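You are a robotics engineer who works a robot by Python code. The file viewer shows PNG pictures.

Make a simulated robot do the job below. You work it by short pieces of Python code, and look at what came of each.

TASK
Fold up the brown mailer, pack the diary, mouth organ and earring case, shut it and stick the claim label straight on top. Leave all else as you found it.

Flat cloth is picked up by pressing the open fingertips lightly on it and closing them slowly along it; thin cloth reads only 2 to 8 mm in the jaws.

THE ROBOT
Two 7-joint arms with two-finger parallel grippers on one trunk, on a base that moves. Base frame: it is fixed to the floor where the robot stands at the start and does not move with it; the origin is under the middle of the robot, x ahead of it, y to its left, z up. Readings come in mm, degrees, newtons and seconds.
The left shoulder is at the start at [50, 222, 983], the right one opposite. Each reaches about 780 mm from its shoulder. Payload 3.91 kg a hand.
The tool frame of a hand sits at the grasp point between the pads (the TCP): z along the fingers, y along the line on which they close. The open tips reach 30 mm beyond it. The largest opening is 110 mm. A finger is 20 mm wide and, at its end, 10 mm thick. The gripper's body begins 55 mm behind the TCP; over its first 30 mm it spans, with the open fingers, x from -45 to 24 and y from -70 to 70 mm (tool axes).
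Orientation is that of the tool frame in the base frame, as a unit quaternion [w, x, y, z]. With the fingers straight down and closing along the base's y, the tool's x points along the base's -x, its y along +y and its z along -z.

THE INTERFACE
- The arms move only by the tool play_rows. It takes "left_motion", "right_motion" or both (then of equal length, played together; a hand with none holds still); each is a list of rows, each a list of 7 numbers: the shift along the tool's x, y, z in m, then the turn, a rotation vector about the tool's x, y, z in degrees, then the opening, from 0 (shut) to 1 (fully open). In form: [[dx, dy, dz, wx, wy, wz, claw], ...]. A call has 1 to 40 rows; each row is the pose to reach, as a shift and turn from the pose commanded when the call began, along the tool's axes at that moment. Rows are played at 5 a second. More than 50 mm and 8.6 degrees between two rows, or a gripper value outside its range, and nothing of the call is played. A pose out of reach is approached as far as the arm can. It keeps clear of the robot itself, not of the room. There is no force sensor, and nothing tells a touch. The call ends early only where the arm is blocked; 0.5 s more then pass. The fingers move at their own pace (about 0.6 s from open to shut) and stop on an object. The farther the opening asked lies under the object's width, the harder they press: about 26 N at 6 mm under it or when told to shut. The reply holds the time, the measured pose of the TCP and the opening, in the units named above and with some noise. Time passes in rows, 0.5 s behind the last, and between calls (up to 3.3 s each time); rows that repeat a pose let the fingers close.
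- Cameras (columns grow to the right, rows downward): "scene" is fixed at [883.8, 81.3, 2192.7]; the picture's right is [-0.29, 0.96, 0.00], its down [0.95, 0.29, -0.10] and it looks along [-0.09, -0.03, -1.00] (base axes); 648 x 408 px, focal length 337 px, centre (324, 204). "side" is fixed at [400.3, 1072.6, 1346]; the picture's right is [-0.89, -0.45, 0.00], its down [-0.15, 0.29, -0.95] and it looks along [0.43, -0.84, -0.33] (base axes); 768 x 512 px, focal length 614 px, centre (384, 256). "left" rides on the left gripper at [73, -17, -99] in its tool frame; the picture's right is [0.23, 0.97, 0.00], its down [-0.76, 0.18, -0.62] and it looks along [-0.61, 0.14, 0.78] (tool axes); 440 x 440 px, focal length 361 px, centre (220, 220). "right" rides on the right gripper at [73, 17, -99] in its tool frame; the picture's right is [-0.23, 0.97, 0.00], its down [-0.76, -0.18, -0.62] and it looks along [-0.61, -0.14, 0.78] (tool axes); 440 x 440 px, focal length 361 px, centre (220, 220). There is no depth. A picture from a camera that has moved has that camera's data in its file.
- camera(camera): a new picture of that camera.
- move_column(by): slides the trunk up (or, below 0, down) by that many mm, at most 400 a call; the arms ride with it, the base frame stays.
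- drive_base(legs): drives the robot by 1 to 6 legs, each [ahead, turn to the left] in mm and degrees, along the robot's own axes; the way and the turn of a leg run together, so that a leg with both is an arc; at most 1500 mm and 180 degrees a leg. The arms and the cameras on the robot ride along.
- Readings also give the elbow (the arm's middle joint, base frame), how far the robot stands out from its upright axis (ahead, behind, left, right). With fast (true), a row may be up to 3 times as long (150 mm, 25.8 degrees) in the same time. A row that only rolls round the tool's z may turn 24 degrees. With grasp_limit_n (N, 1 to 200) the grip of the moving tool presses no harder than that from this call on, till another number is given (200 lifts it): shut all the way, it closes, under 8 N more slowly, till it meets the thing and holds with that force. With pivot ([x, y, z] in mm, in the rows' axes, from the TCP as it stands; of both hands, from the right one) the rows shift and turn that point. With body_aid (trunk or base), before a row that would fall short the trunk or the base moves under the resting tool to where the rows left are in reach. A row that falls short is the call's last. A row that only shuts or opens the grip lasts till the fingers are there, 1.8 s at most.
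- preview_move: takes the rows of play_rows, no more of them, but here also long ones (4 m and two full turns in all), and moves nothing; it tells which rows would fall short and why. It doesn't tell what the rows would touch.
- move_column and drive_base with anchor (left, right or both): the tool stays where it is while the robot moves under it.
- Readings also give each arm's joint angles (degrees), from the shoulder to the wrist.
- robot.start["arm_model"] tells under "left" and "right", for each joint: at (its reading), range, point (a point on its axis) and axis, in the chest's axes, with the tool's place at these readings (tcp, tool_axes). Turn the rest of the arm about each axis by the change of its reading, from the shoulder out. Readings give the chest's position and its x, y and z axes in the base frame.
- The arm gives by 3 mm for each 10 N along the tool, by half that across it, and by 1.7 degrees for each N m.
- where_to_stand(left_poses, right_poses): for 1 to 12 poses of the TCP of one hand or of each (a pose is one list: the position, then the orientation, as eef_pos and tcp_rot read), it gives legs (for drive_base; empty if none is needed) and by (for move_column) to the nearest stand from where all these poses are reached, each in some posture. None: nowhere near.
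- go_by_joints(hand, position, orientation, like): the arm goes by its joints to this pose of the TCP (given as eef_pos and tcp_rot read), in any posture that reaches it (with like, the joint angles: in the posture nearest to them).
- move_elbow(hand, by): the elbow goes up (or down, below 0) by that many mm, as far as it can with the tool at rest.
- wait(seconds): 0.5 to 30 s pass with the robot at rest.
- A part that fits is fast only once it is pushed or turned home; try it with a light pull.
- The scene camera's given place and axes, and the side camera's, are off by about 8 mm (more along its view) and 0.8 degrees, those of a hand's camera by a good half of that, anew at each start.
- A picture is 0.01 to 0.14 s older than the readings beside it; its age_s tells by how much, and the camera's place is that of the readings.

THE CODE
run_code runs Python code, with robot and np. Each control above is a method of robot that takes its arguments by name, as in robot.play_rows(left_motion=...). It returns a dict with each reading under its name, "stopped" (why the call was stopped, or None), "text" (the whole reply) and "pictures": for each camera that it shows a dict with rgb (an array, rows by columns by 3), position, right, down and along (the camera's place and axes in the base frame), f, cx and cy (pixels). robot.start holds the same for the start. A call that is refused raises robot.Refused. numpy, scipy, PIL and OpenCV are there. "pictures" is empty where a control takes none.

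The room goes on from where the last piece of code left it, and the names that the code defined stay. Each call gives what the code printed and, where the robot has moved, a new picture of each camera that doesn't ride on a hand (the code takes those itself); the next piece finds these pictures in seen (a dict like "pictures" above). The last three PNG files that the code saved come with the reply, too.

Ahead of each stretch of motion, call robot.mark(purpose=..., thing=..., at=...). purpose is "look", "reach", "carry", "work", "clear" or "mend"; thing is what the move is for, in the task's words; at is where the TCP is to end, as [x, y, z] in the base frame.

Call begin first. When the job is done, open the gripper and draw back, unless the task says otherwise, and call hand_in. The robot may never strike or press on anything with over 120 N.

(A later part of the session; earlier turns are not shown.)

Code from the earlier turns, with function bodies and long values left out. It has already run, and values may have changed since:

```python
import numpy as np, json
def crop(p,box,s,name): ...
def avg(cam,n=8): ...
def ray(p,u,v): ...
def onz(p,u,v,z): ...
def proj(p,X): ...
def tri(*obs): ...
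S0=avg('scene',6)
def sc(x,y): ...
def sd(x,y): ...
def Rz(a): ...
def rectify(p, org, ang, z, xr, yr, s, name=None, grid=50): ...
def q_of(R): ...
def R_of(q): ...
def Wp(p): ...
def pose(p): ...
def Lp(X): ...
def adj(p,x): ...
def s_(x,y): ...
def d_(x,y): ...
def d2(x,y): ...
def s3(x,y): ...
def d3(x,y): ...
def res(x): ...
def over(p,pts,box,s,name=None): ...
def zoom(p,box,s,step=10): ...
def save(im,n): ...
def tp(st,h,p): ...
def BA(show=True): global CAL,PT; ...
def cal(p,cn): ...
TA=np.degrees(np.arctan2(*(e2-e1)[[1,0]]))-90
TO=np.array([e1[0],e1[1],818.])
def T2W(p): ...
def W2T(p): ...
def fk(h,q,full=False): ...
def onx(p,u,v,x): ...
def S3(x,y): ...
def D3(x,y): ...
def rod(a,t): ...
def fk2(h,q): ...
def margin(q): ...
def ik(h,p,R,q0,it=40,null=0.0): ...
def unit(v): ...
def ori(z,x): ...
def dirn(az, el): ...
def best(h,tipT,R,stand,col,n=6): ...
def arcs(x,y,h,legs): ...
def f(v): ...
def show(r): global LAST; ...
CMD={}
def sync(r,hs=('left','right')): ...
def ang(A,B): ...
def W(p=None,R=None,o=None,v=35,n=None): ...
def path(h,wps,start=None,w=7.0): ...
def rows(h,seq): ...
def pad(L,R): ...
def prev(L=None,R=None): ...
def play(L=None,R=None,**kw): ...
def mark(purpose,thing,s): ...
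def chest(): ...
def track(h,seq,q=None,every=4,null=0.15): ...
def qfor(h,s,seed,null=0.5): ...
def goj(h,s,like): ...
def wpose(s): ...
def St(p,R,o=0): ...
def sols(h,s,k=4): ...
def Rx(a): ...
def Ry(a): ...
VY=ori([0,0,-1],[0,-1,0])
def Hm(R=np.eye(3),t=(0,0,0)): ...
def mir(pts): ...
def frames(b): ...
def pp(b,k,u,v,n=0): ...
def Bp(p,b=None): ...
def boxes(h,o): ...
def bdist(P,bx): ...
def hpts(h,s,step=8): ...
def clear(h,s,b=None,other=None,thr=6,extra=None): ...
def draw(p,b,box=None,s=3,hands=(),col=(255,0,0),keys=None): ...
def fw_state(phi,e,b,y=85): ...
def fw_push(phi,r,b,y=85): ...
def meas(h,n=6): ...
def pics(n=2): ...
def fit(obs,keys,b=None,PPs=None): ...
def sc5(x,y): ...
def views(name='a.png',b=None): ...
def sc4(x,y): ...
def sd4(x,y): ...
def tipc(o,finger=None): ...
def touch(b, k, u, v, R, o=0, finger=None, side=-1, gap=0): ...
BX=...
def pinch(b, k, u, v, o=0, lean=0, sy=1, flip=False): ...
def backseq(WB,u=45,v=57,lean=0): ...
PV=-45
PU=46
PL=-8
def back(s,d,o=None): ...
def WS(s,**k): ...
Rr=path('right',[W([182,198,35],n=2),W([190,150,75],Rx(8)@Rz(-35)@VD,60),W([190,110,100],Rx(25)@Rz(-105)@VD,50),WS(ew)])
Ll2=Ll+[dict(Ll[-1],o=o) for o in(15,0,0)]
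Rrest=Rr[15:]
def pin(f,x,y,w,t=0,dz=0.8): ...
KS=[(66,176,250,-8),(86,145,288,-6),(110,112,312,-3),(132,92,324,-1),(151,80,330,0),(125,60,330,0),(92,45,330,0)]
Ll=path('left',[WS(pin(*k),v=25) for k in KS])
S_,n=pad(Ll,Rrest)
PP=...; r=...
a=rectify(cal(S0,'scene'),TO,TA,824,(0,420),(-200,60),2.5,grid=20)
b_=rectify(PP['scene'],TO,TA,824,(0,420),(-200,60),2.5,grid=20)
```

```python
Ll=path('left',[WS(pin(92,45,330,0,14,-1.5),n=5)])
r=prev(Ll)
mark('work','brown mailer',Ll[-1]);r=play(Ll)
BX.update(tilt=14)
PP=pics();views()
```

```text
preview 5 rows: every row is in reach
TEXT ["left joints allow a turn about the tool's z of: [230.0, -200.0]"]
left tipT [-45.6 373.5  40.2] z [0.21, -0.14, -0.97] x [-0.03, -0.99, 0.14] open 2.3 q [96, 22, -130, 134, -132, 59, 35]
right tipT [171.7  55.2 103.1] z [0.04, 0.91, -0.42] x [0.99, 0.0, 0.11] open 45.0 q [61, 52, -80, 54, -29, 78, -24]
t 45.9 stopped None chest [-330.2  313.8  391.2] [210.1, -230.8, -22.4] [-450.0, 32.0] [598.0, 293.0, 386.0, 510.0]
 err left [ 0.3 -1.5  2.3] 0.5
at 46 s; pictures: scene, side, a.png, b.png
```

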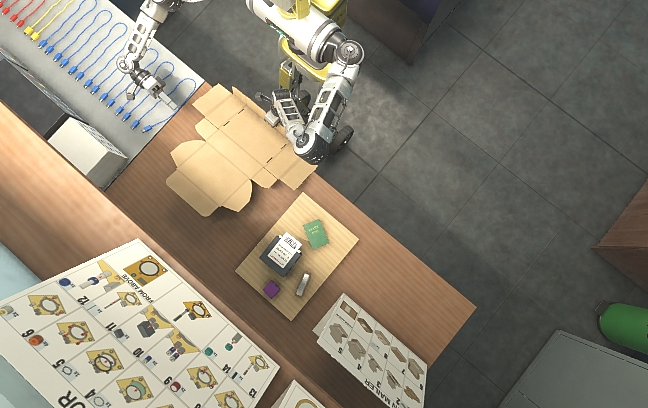

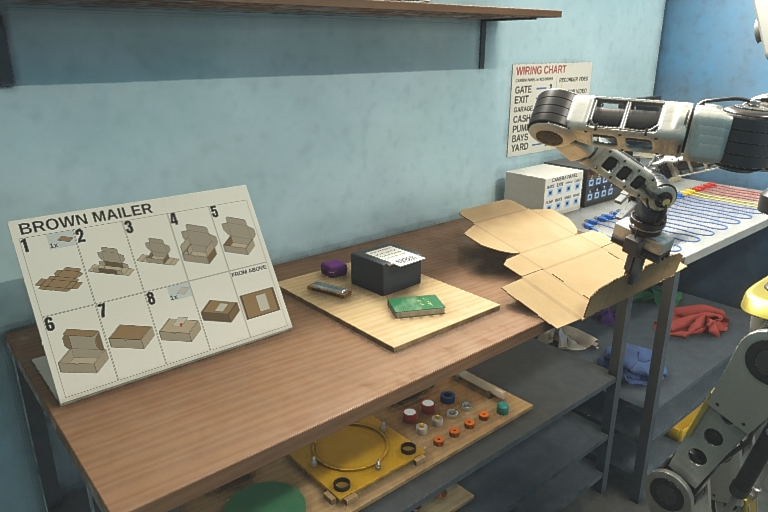

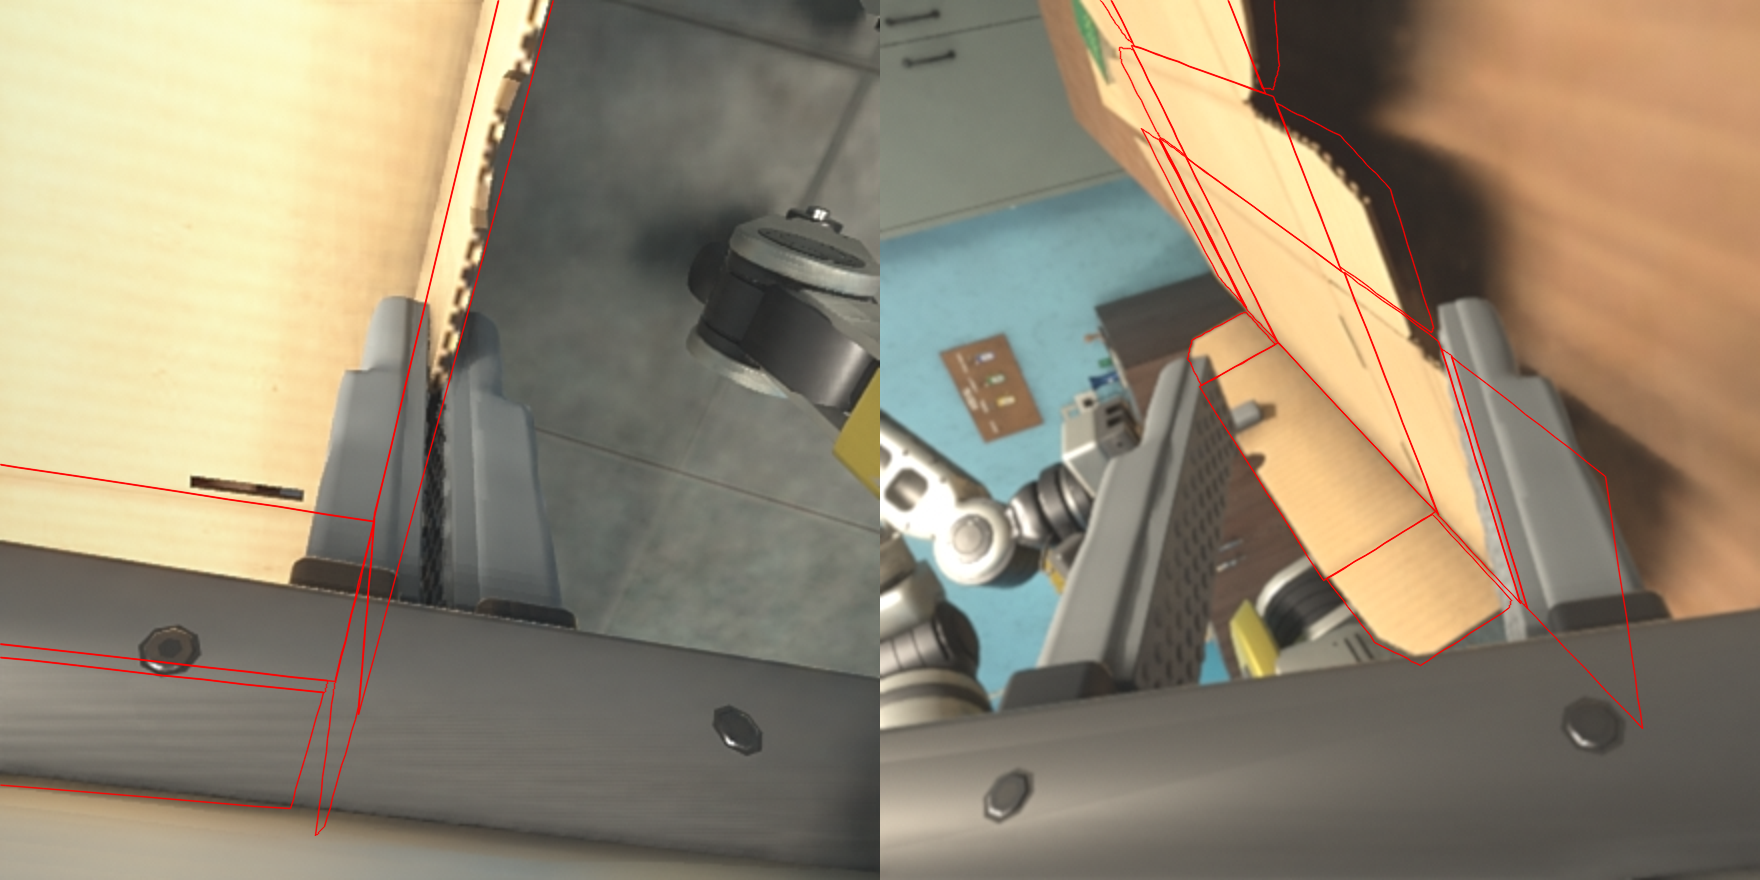

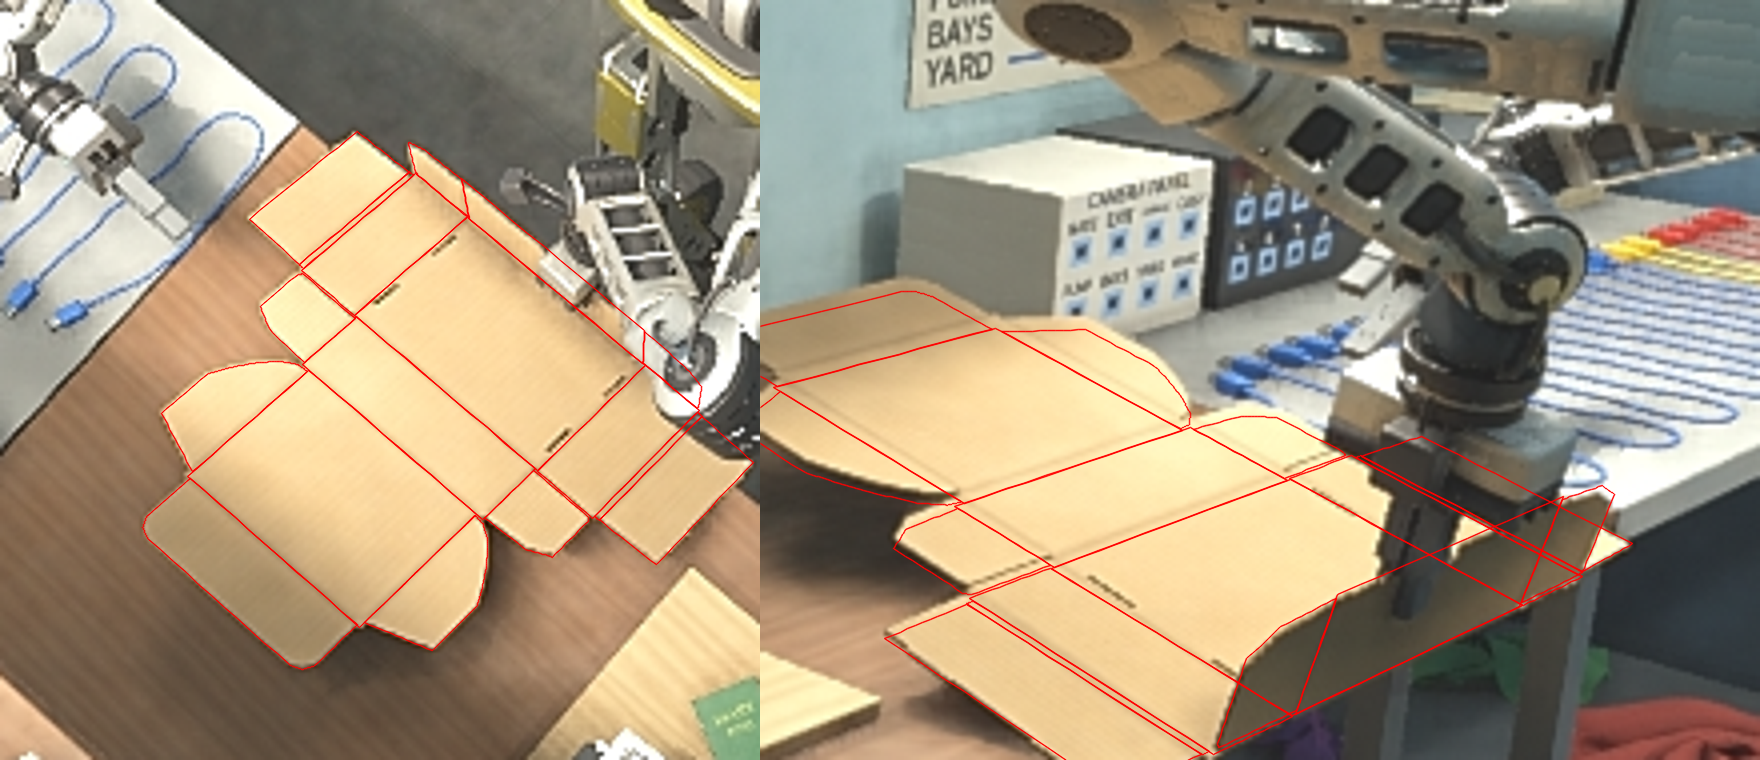

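```python
def rr(x,y): return (x-880)/2,y/2
BX=fit([('right','eBR',77,58,*rr(1366,197)),('right','eBR',77,5,*rr(1411,336)),('right','back',75.5,-120,*rr(1250,101)),('right','eFR',77,-5,*rr(1503,605)),('right','eFR',77,-58,*rr(1418,657)),
('side','eBL',77,-58,*sd4(895,537)),('side','inL',73.5,-76.5,*sd4(884,631)),('scene','wL',67,-130,*sc4(433,649)),('scene','wR',67,130,*sc4(160,411)),('scene','inR',73.5,76.5,*sc4(248,215)),('left','base',-27,120,191/2,482/2),('left','base',-60.5,120,303/2,494/2),('side','flap',69.5,-94,*sd4(918,279))],['x','y','yaw','z','tilt','back','front'])
views()
```

```text
{'x': 46.3, 'y': 330.3, 'yaw': 0.1, 'z': 5.0, 'tilt': 16.0, 'back': -1.2, 'front': 99.0} res [ 0.   0.2  1.4  0.4 -0.1  0.5  1.9 -0.3 -0.5  0.2  0.1 -0.   0.7 -0.8 -0.4 -0.  -0.5 -0.3 -0.1  0.3 -0.5  0.2  0.3  1.2 -3.5 -0.6]
at 46 s; pictures: a.png, b.png
```

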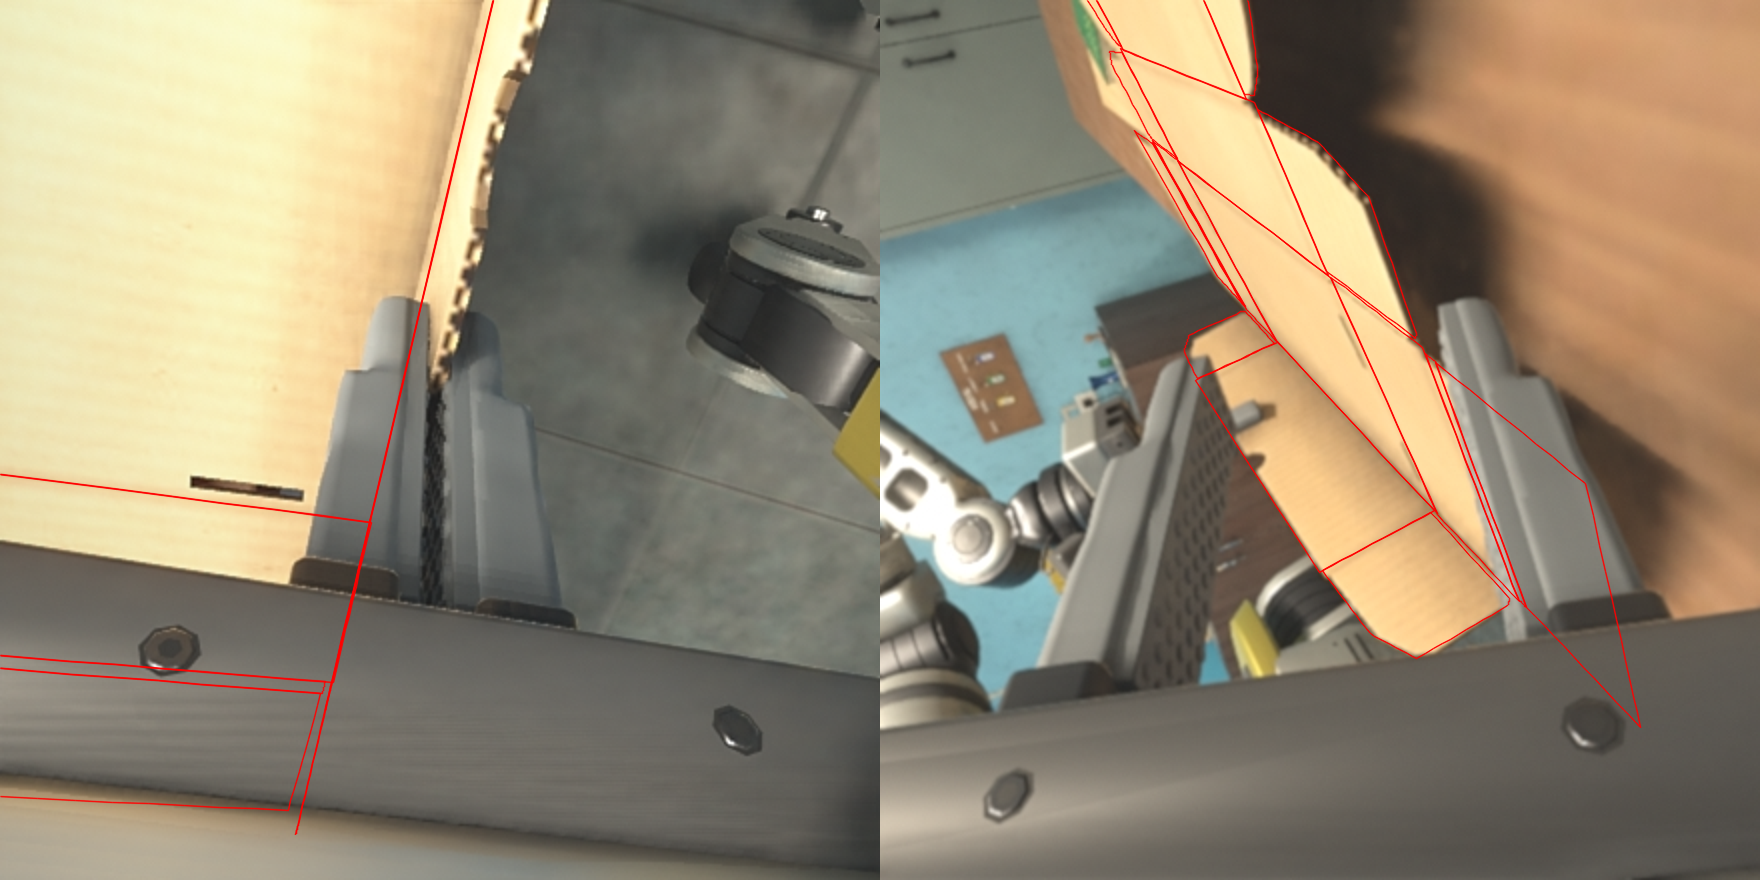

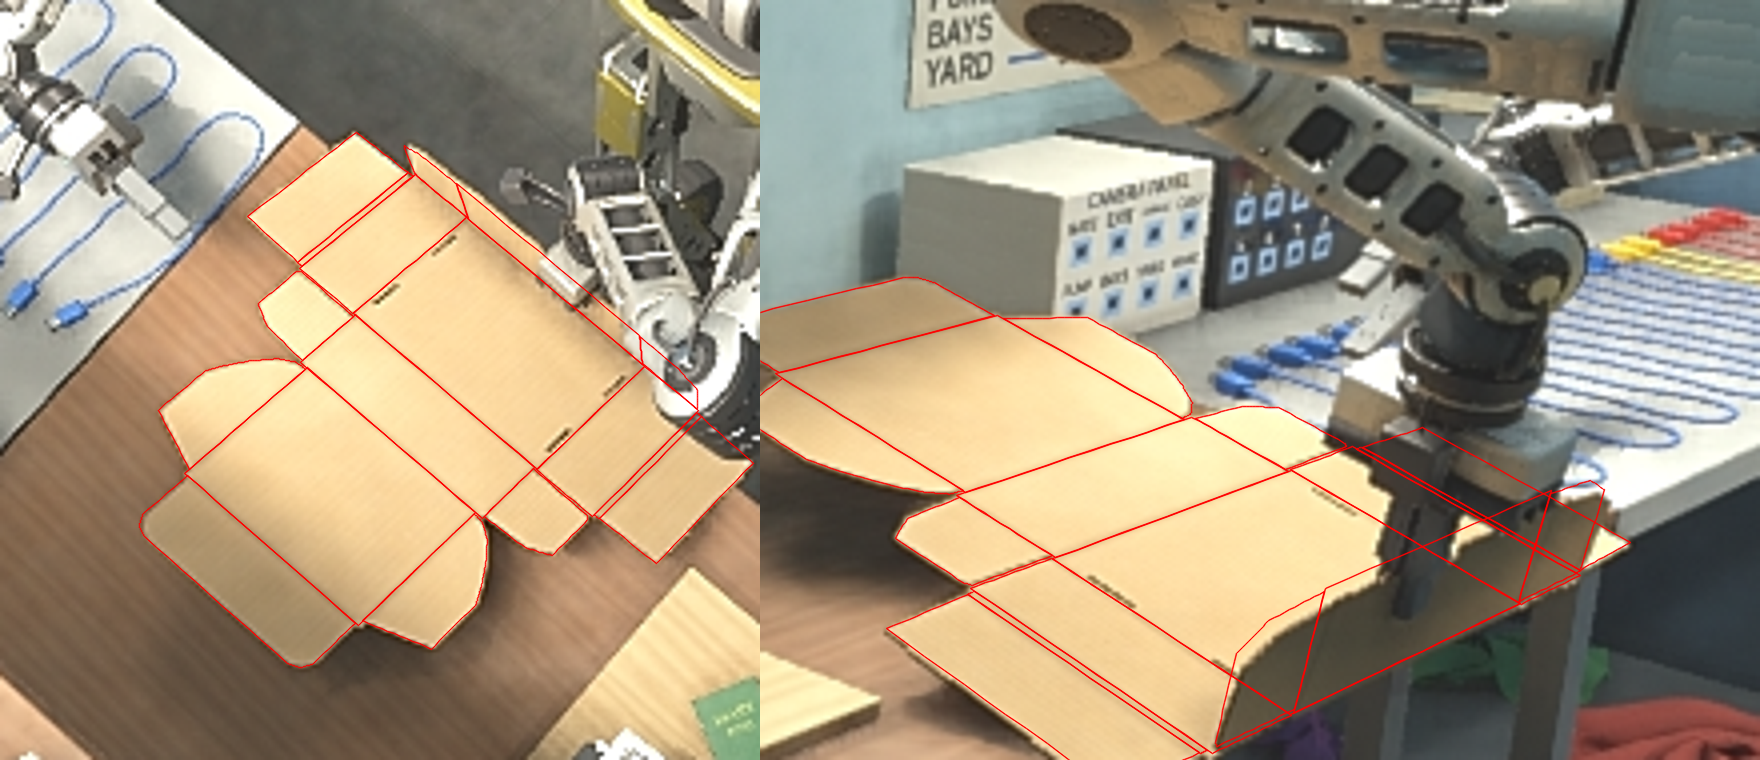

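```python
BX['front']=94
EU,EV=38,53
g=pinch(dict(BX,eBR=14),'eBR',EU,EV,44,0,-1);g['p']=g['p']+[0,0,-3]
Rr=path('right',[WS(back(g,60),v=25),WS(g,v=20)])
for s in Rr[::2]+[Rr[-1]]: print(s['p'],clear('right',s,BX,thr=8))
g2=pinch(dict(BX,eBR=14),'eBR',EU,EV,0,0,-1)
Rr+=path('right',[WS(g2,n=3),W(n=1)],Rr[-1])
prev(None,Rr)
mark('reach','brown mailer',Rr[-1]);r=play(None,Rr)
BX['eBR']=14
PP=pics();views()
```

```text
[169.7  74.1  91.4] 
[167.3 111.9  73.8] 
[168.8 150.5  63. ] tip+/eBR:7
[170.9 170.1  59.8] fin+/eBR:6
preview 10 rows: every row is in reach
TEXT ["right joints allow a turn about the tool's z of: [230.0, -140.0]"]
left tipT [-46.  373.2  40. ] z [0.21, -0.15, -0.97] x [-0.03, -0.99, 0.14] open 2.3 q [96, 22, -130, 134, -132, 58, 35]
right tipT [169.4 170.7  63. ] z [0.06, 0.97, -0.23] x [0.97, 0.0, 0.25] open 2.4 q [50, 41, -74, 56, -24, 68, -38]
t 48.3 stopped None chest [-330.4  313.8  391.2] [210.1, -230.8, -22.4] [-450.0, 32.0] [593.0, 293.0, 386.0, 470.0]
 err right [-1.5  0.6  0.3] 0.2
at 48 s; pictures: scene, side, a.png, b.png
```

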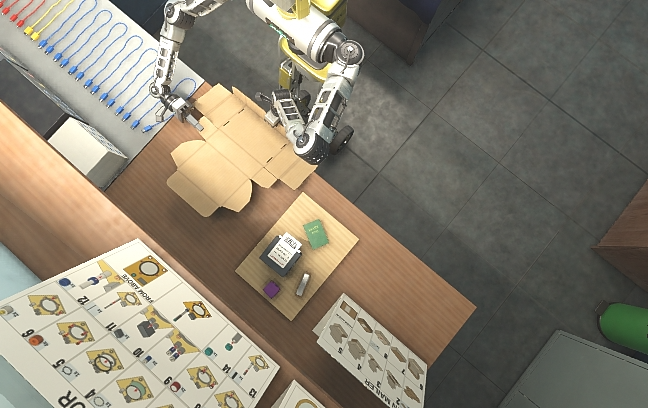

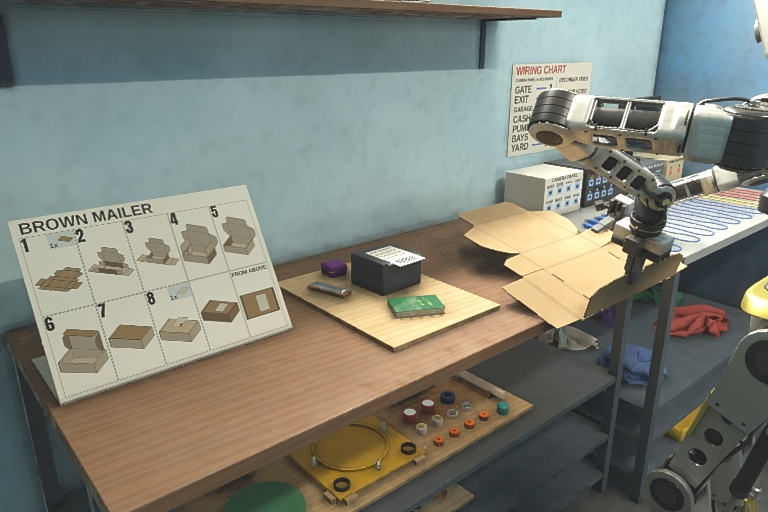

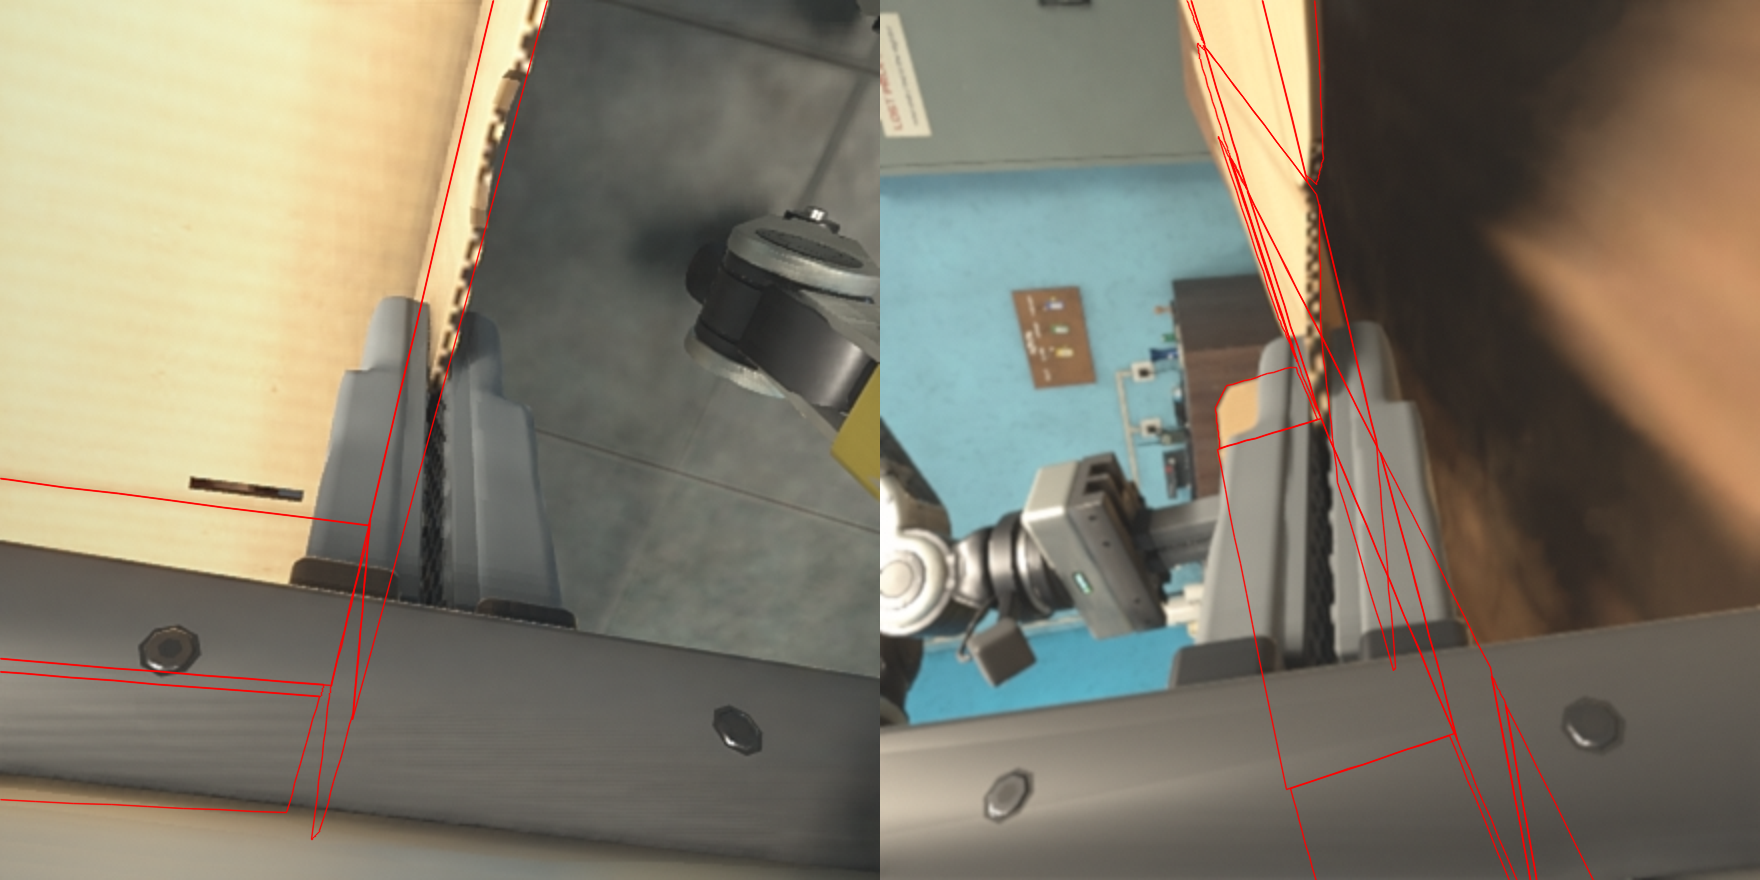

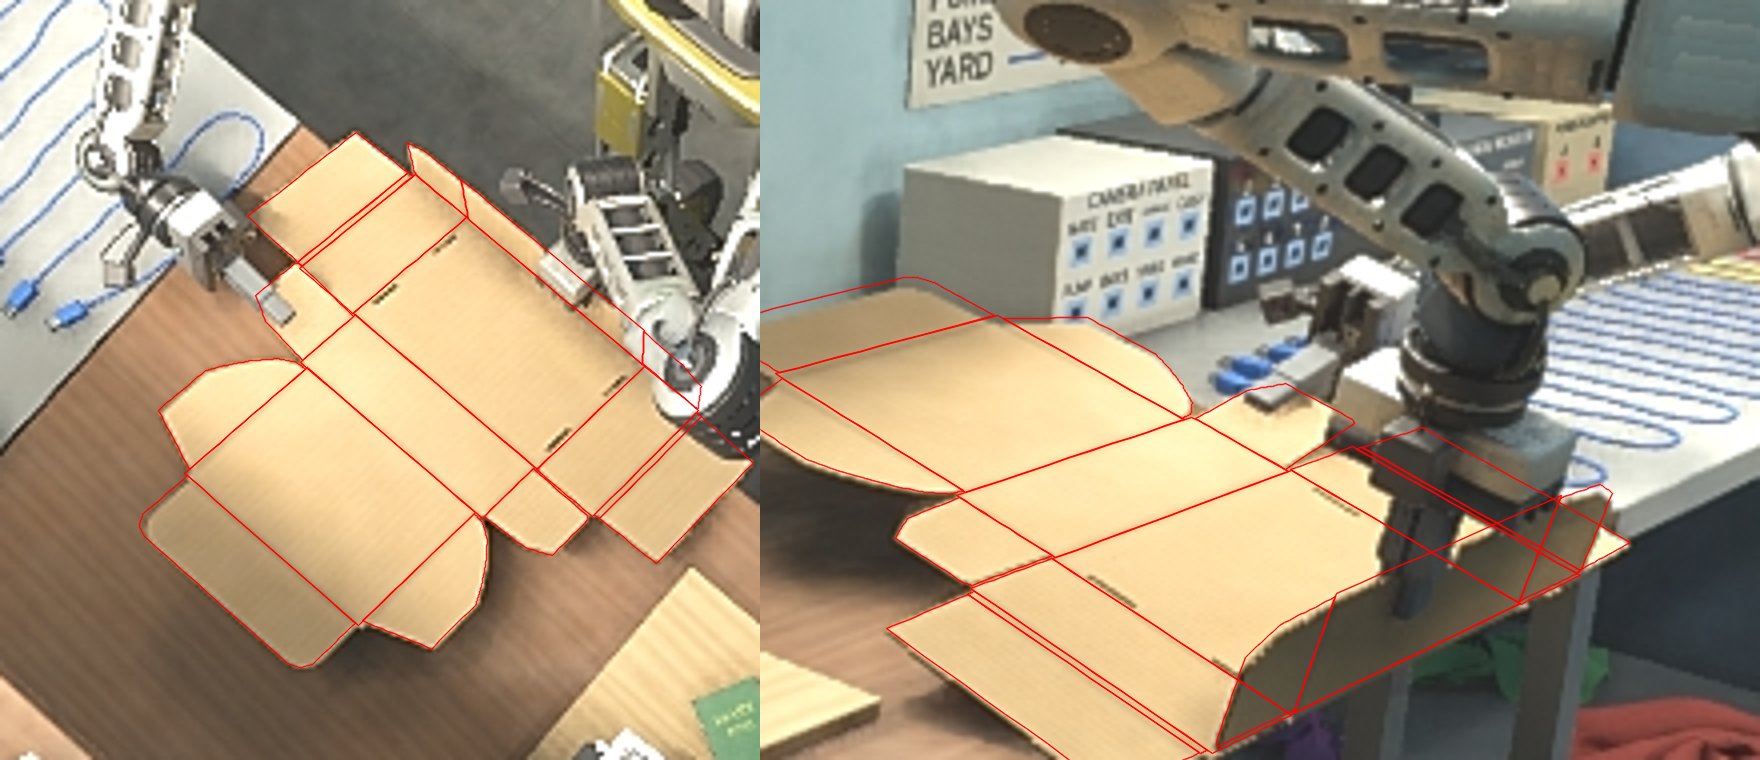

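```python
c=CMD['left']
Ll=path('left',[W(c['p']+[0,0,2],None,70,n=3),W(c['p']+[3,14,14],Ry(5)@c['R'],80,n=2)])
mark('clear','brown mailer',Ll[-1]);r=play(Ll)
PP=pics();views()
```

```text
TEXT ["left joints allow a turn about the tool's z of: [210.0, -200.0]"]
left tipT [-42.3 388.   51.7] z [0.12, -0.14, -0.98] x [-0.02, -0.99, 0.14] open 79.7 q [98, 28, -128, 133, -120, 55, 23]
right tipT [170.5 169.7  62.8] z [0.06, 0.97, -0.23] x [0.97, 0.0, 0.25] open 2.3 q [50, 41, -74, 56, -24, 68, -38]
t 50.2 stopped None chest [-329.9  313.8  391.4] [210.1, -230.8, -22.4] [-450.0, 32.0] [593.0, 293.0, 417.0, 469.0]
 err left [ 0.6 -1.  -0.2] 0.4
at 50 s; pictures: scene, side, a.png, b.png
```

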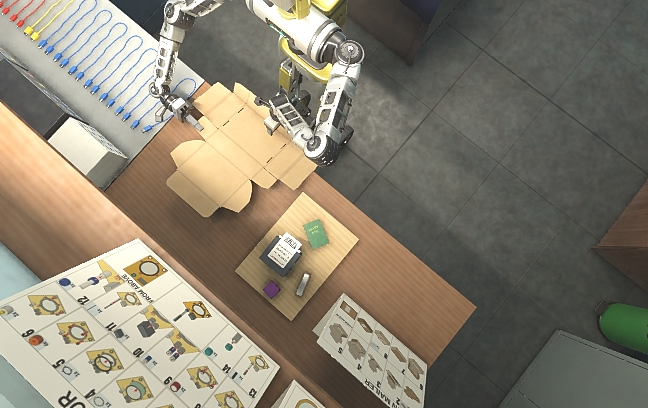

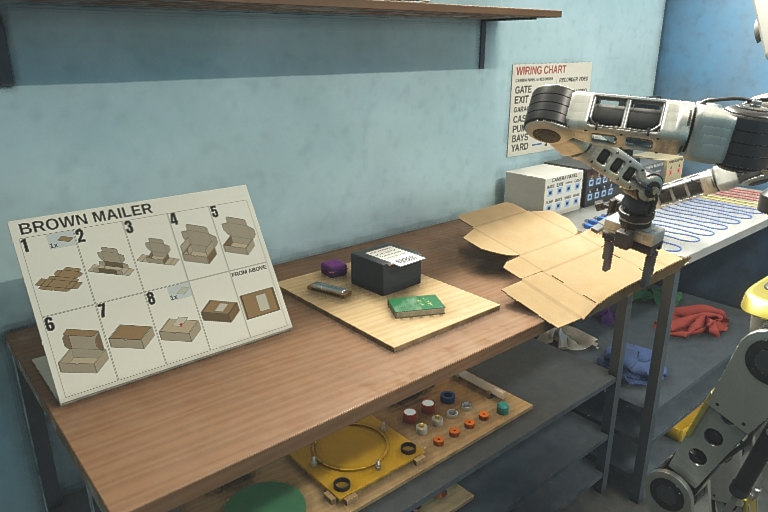

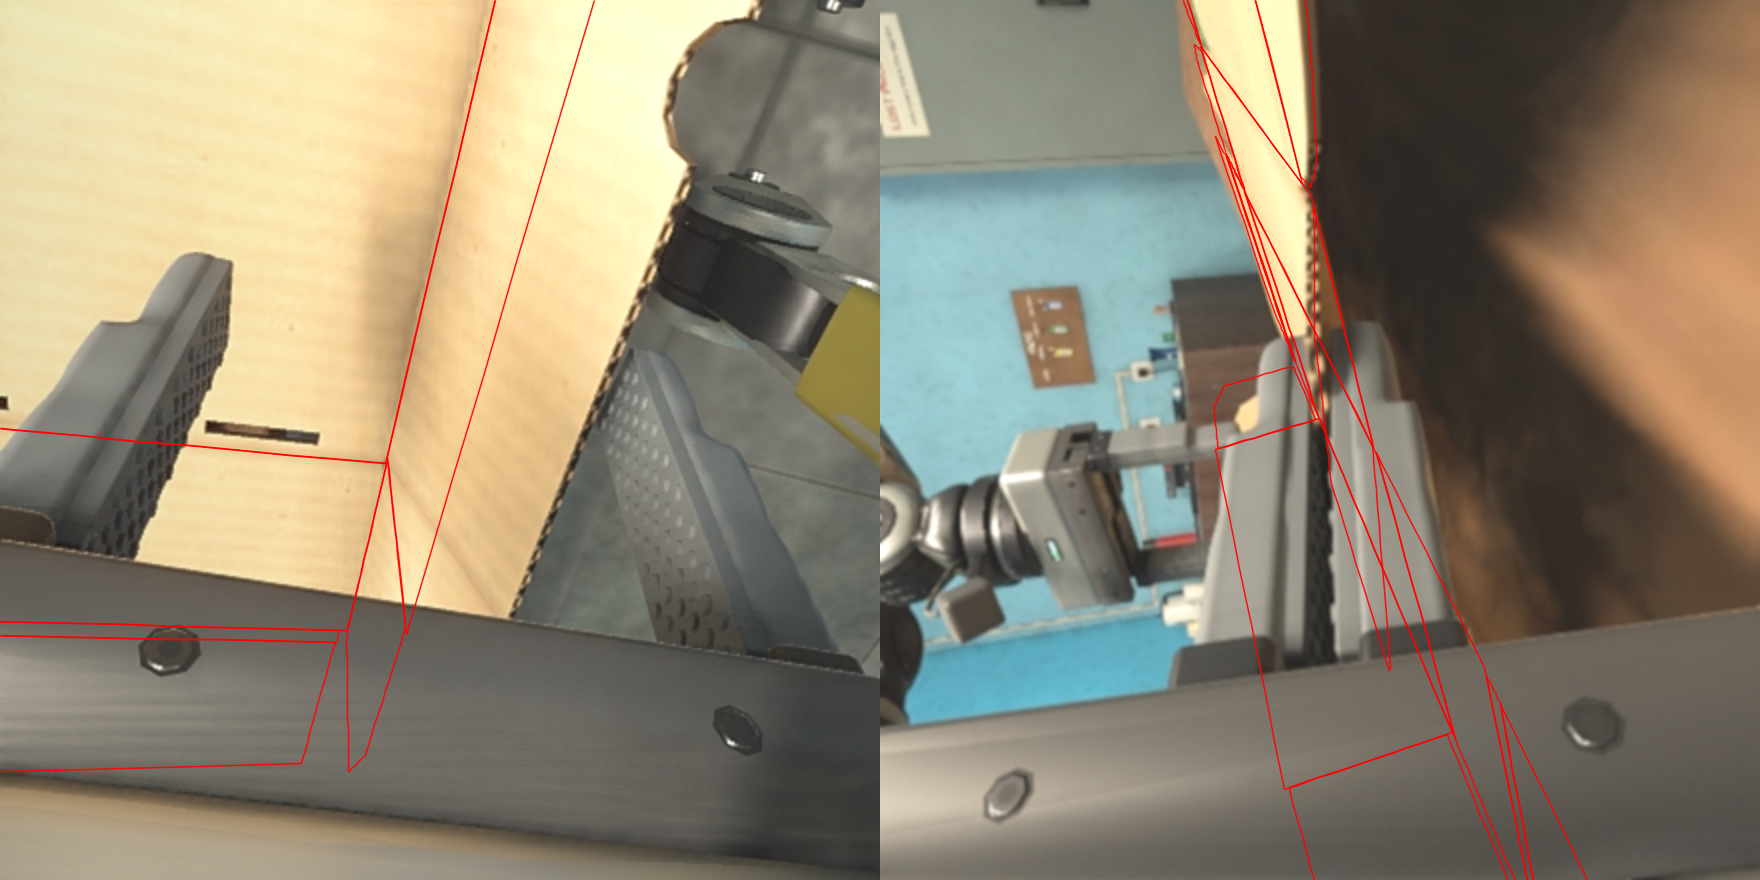

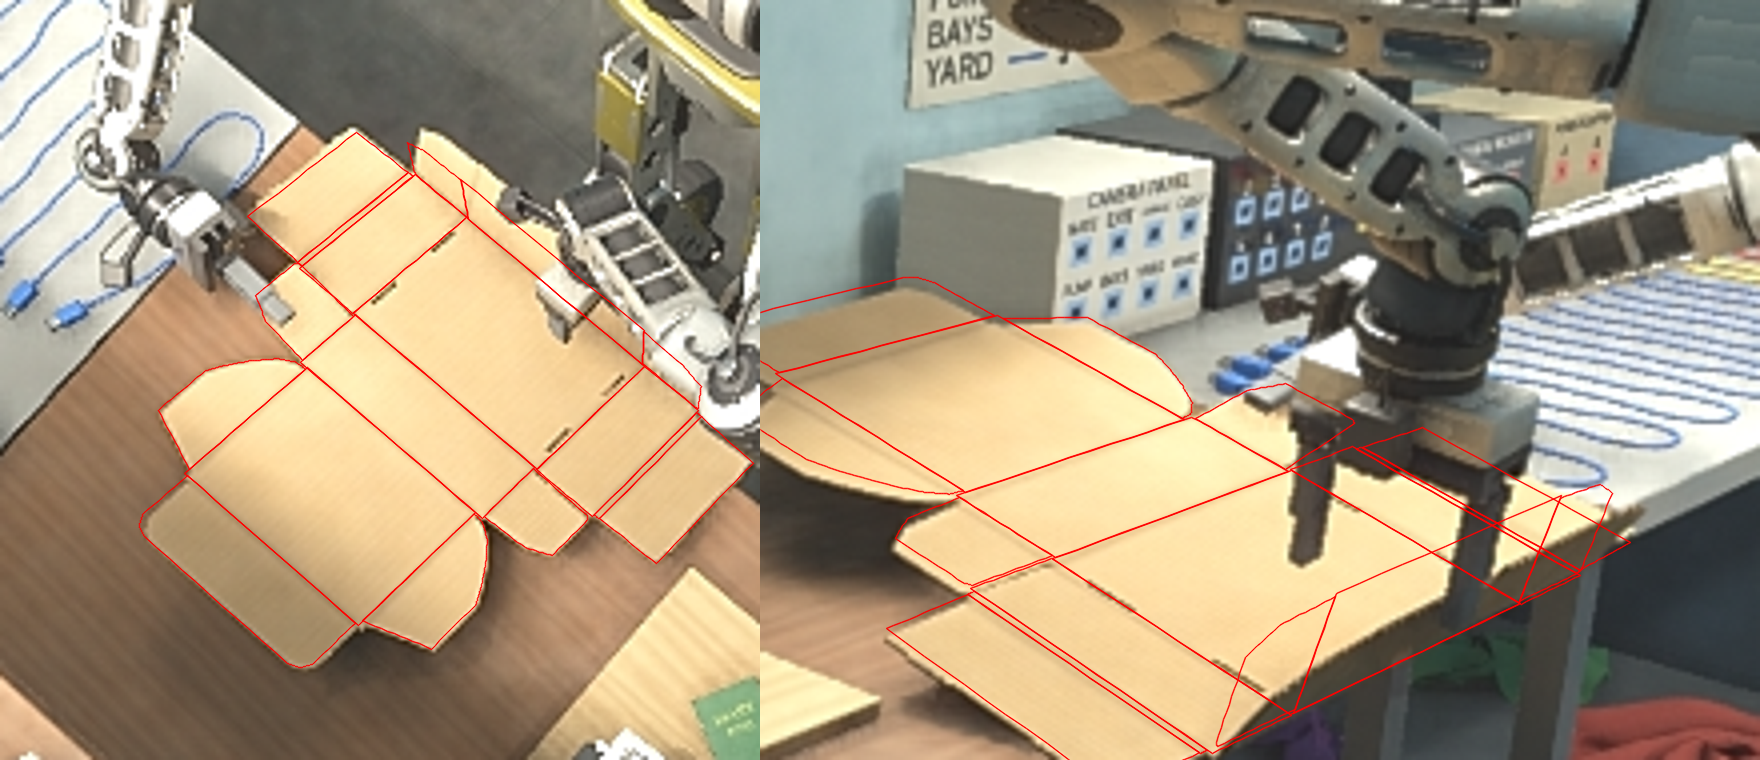

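```python
BX=fit([('left','front',75,-12,692/2,168/2),('left','front',75,12,752/2,20/2),('left','base',-27,120,206/2,427/2),('left','base',-60.5,120,319/2,438/2),('scene','eFR',77,-58,*sc4(421,128)),('side','eFR',77,-58,*sd4(1645,512)),('side','eBL',77,-58,*sd4(893,548)),('scene','wL',67,-130,*sc4(433,649)),('scene','wR',67,130,*sc4(160,411)),('scene','inR',73.5,76.5,*sc4(246,213))],['x','y','yaw','z','tilt','front'],dict(BX,front=70))
print(clear('left',CMD['left'],BX,thr=15),pp(BX,'front',75,-60))
save(np.hstack([zoom(PP['left'],(260,120,400,300),6),draw(PP['left'],BX,(260,120,400,300),6)]),'a.png')
save(zoom(PP['side'],(590,230,700,330),9),'b.png')
```

```text
{'x': 45.0, 'y': 331.7, 'yaw': -0.6, 'z': 1.7, 'tilt': 14.8, 'front': 71.3} res [-0.5  0.7  0.6 -1.8  0.1  0.6 -0.   1.3  1.5  1.4 -0.2  2.2 -0.5 -0.4 -0.7  0.5  0.6 -0.   1.6  1. ]
tip+/front:6 [-77.  392.9  54.9]
at 50 s; pictures: a.png, b.png
```

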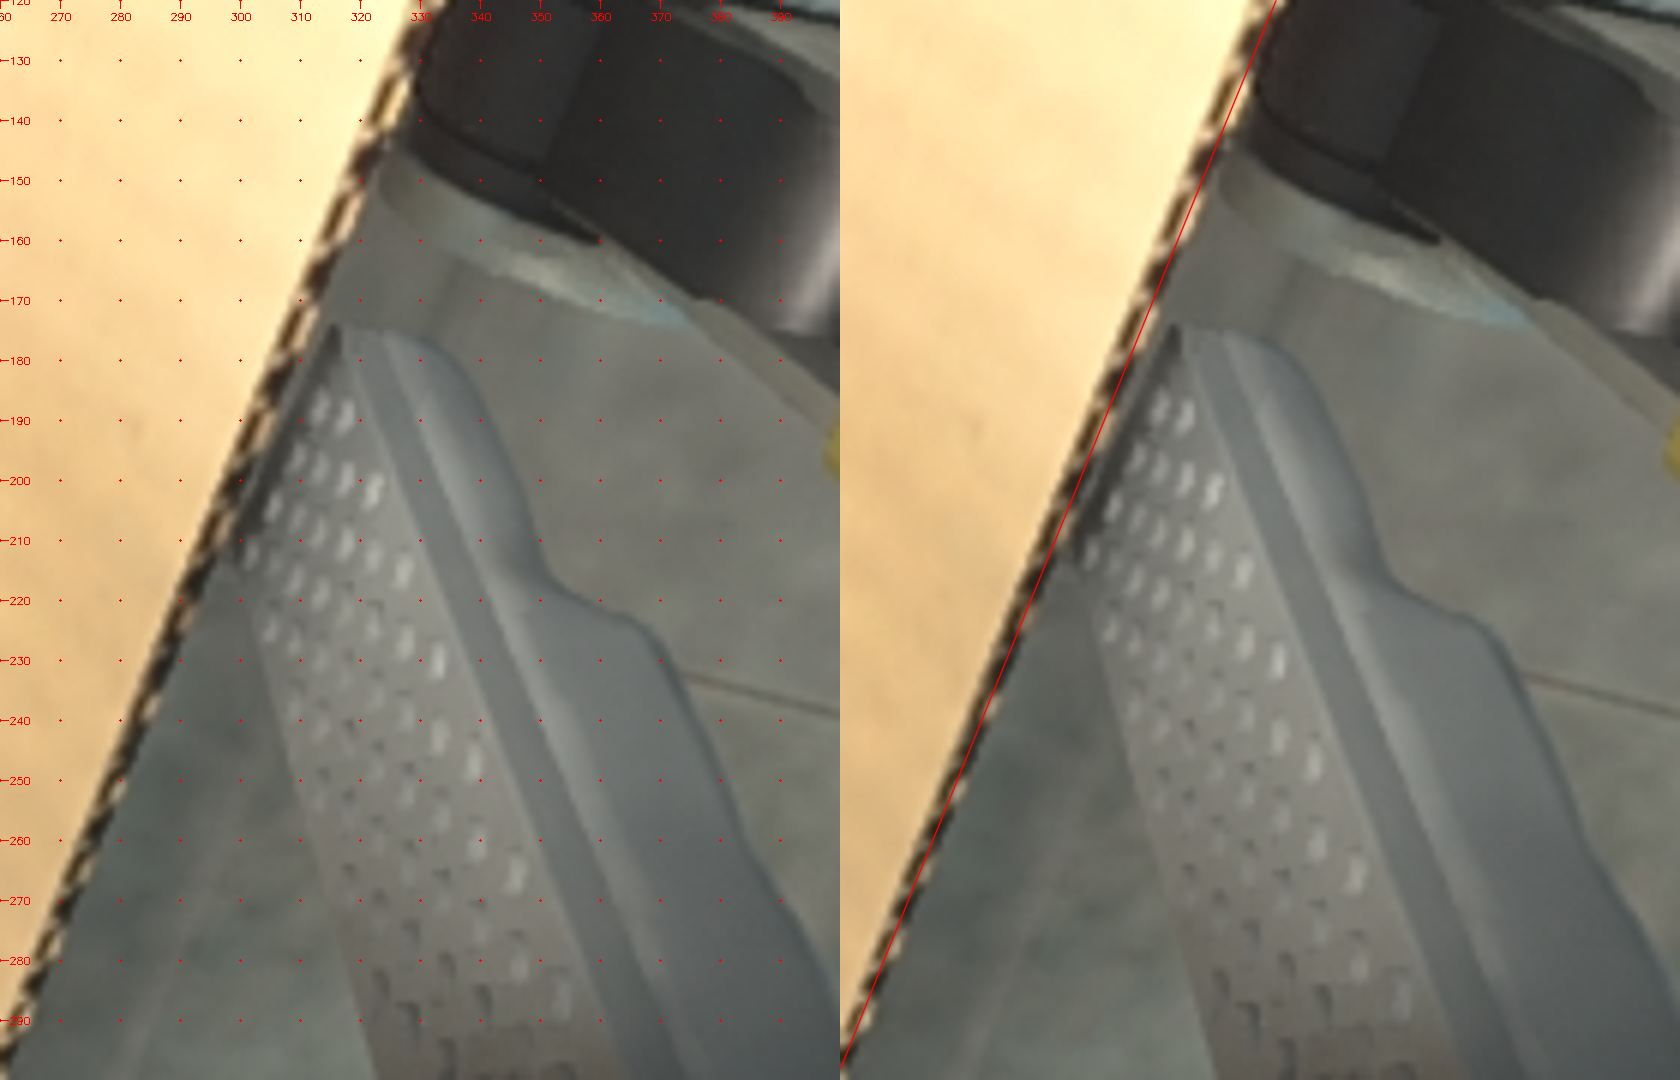

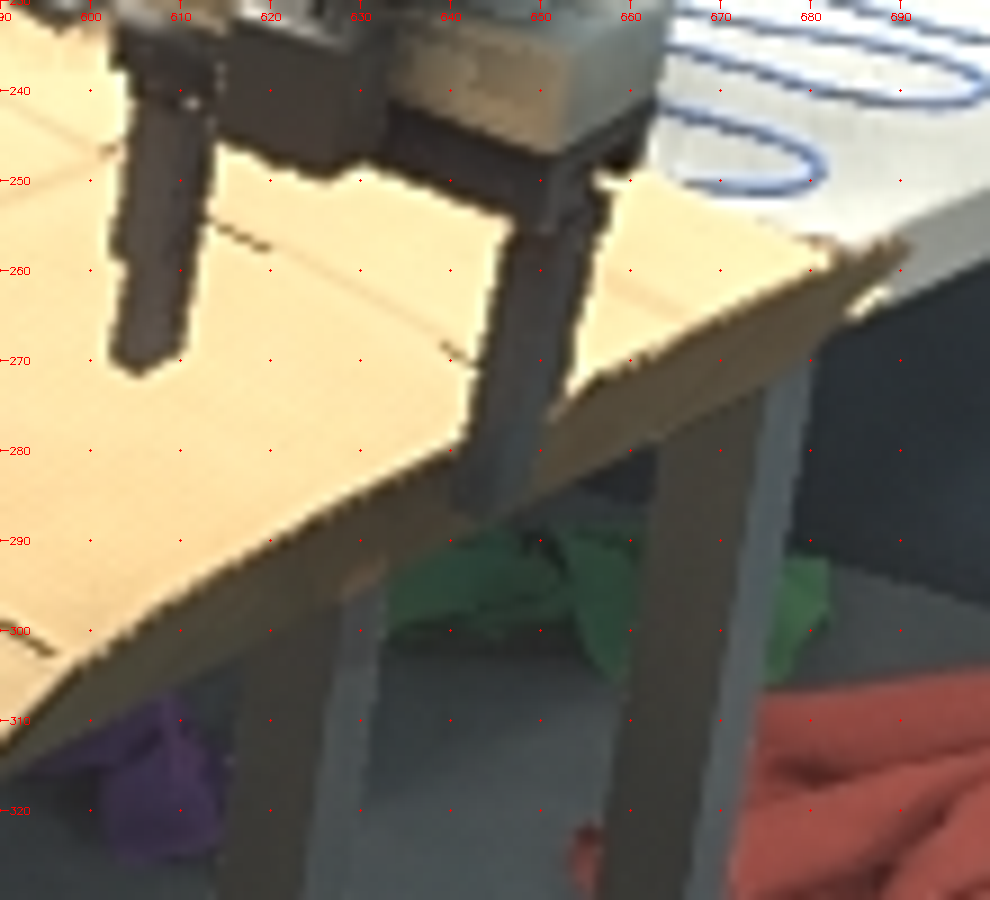

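```python
CMD['left']['p']=CMD['left']['p']+[0.4,-1.0,1.0]
WB=dict(BX,x=46.3,y=330.3,yaw=0,z=3.8,tilt=0,front=71)
def eb(f,e,t=0): return dict(WB,back=f,eBR=e,tilt=t)
KB=[(14,22,9),(36,28,0),(56,26,0),(76,16,0),(96,0,0),(116,-16,0),(136,-26,0),(155,-31,0)]
SB=[pinch(eb(*k),'eBR',EU,EV,0,0,-1) for k in KB]
LW=St([-5,575,115],Rx(-30)@VY,85)
for k,s in zip(KB,SB): print(k,s['p'],' '.join(a for a in clear('right',s,eb(*k),thr=14).split() if 'eBR' not in a),'|',clear('left',LW,eb(*k),thr=20))
Rr=path('right',[W(n=3)]+[WS(s) for s in SB],w=7.5)
Ll=path('left',[W([-38,410,95],Rx(-12)@VY,85,n=3),WS(LW,v=30)])
print(len(Rr),len(Ll));track('right',Rr);track('left',Ll);prev(Ll,Rr)
```

```text
(14, 22, 9) [169.4 171.6  57.6]  | 
(36, 28, 0) [160.7 173.2  49.4]  | 
(56, 26, 0) [144.1 172.6  57.1]  | 
(76, 16, 0) [131.  170.3  57.8] motor/inR:11 | 
(96, 0, 0) [122.8 168.8  56.5] motor/inR:6 motor/table:10 | 
(116, -16, 0) [114.5 170.3  56. ] body/inR:13 | 
(136, -26, 0) [101.7 172.6  52.6]  | 
(155, -31, 0) [ 88.5 174.2  43.9]  | 
27 9
  right 3 [ 50.  44. -74.  61. -26.  63. -38.] m 52 e 0.0
  right 7 [ 40.  53. -69.  84. -31.  37. -57.] m 60 e 0.0
  right 11 [ 24.  48. -51.  78. -24.  50. -96.] m 65 e 0.0
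  right 15 [  31.   39.  -50.   58.  -29.   76. -117.] m 39 e 0.0
  right 19 [  42.   32.  -55.   43.  -38.   94. -136.] m 21 e 0.0
  right 23 [  45.   37.  -59.   56.  -49.   89. -152.] m 20 e 0.0
  right 26 [  39.   44.  -55.   73.  -58.   77. -160.] m 12 e 0.0
  left 3 [  99.   48. -119.  133.  -98.   56.   -5.] m 11 e 0.0
  left 7 [  94.   80. -112.  127.  -79.   58.  -51.] m 17 e 0.0
  left 8 [  92.   86. -110.  121.  -71.   59.  -65.] m 23 e 0.0
preview 27 rows: every row is in reach
at 50 s; pictures: scene, side
```

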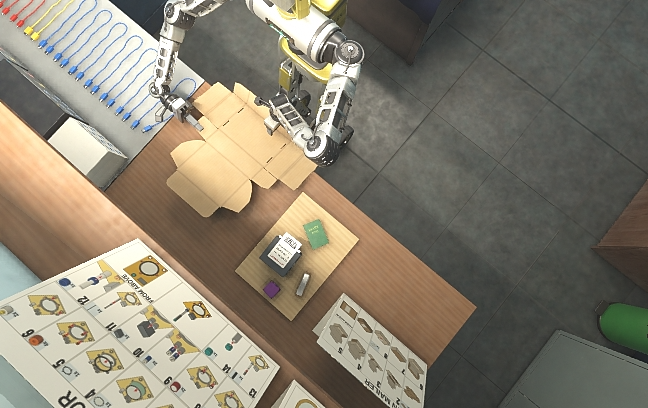

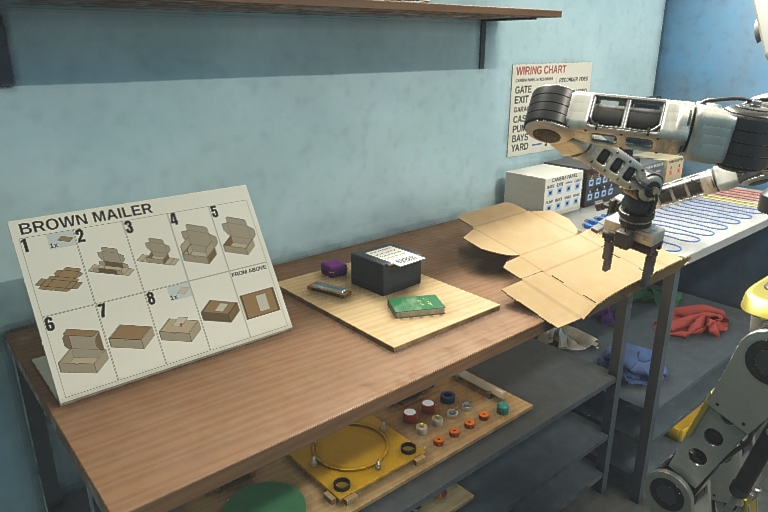

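```python
i1=int(np.argmin([np.linalg.norm(s['p']-SB[5]['p'])+ang(s['R'],SB[5]['R']) for s in Rr]))+1
mark('work','brown mailer',Rr[-1]);r=play(Ll,Rr[:i1]);Rrest=Rr[i1:]
BX=eb(*KB[5])
PP=pics();views()
```

```text
TEXT ["left joints allow a turn about the tool's z of: [100.0, -240.0]", "right joints allow a turn about the tool's z of: [330.0, -30.0]"]
left tipT [ -6.2 575.9 113.3] z [-0.0, -0.5, -0.87] x [0.0, -0.87, 0.5] open 84.6 q [102, 86, -121, 120, -70, 58, -66]
right tipT [114.3 172.   55.9] z [-0.25, 0.96, -0.12] x [-0.43, -0.0, 0.9] open 2.4 q [44, 31, -54, 42, -42, 96, -139]
t 54.8 stopped None chest [-330.7  313.7  391.2] [210.1, -230.8, -22.4] [-450.0, 32.0] [552.0, 293.0, 581.0, 431.0]
 err left [-1.2  0.9 -1.7] 0.3
 err right [-0.2  1.8 -0.2] 0.4
at 55 s; pictures: scene, side, a.png, b.png
```

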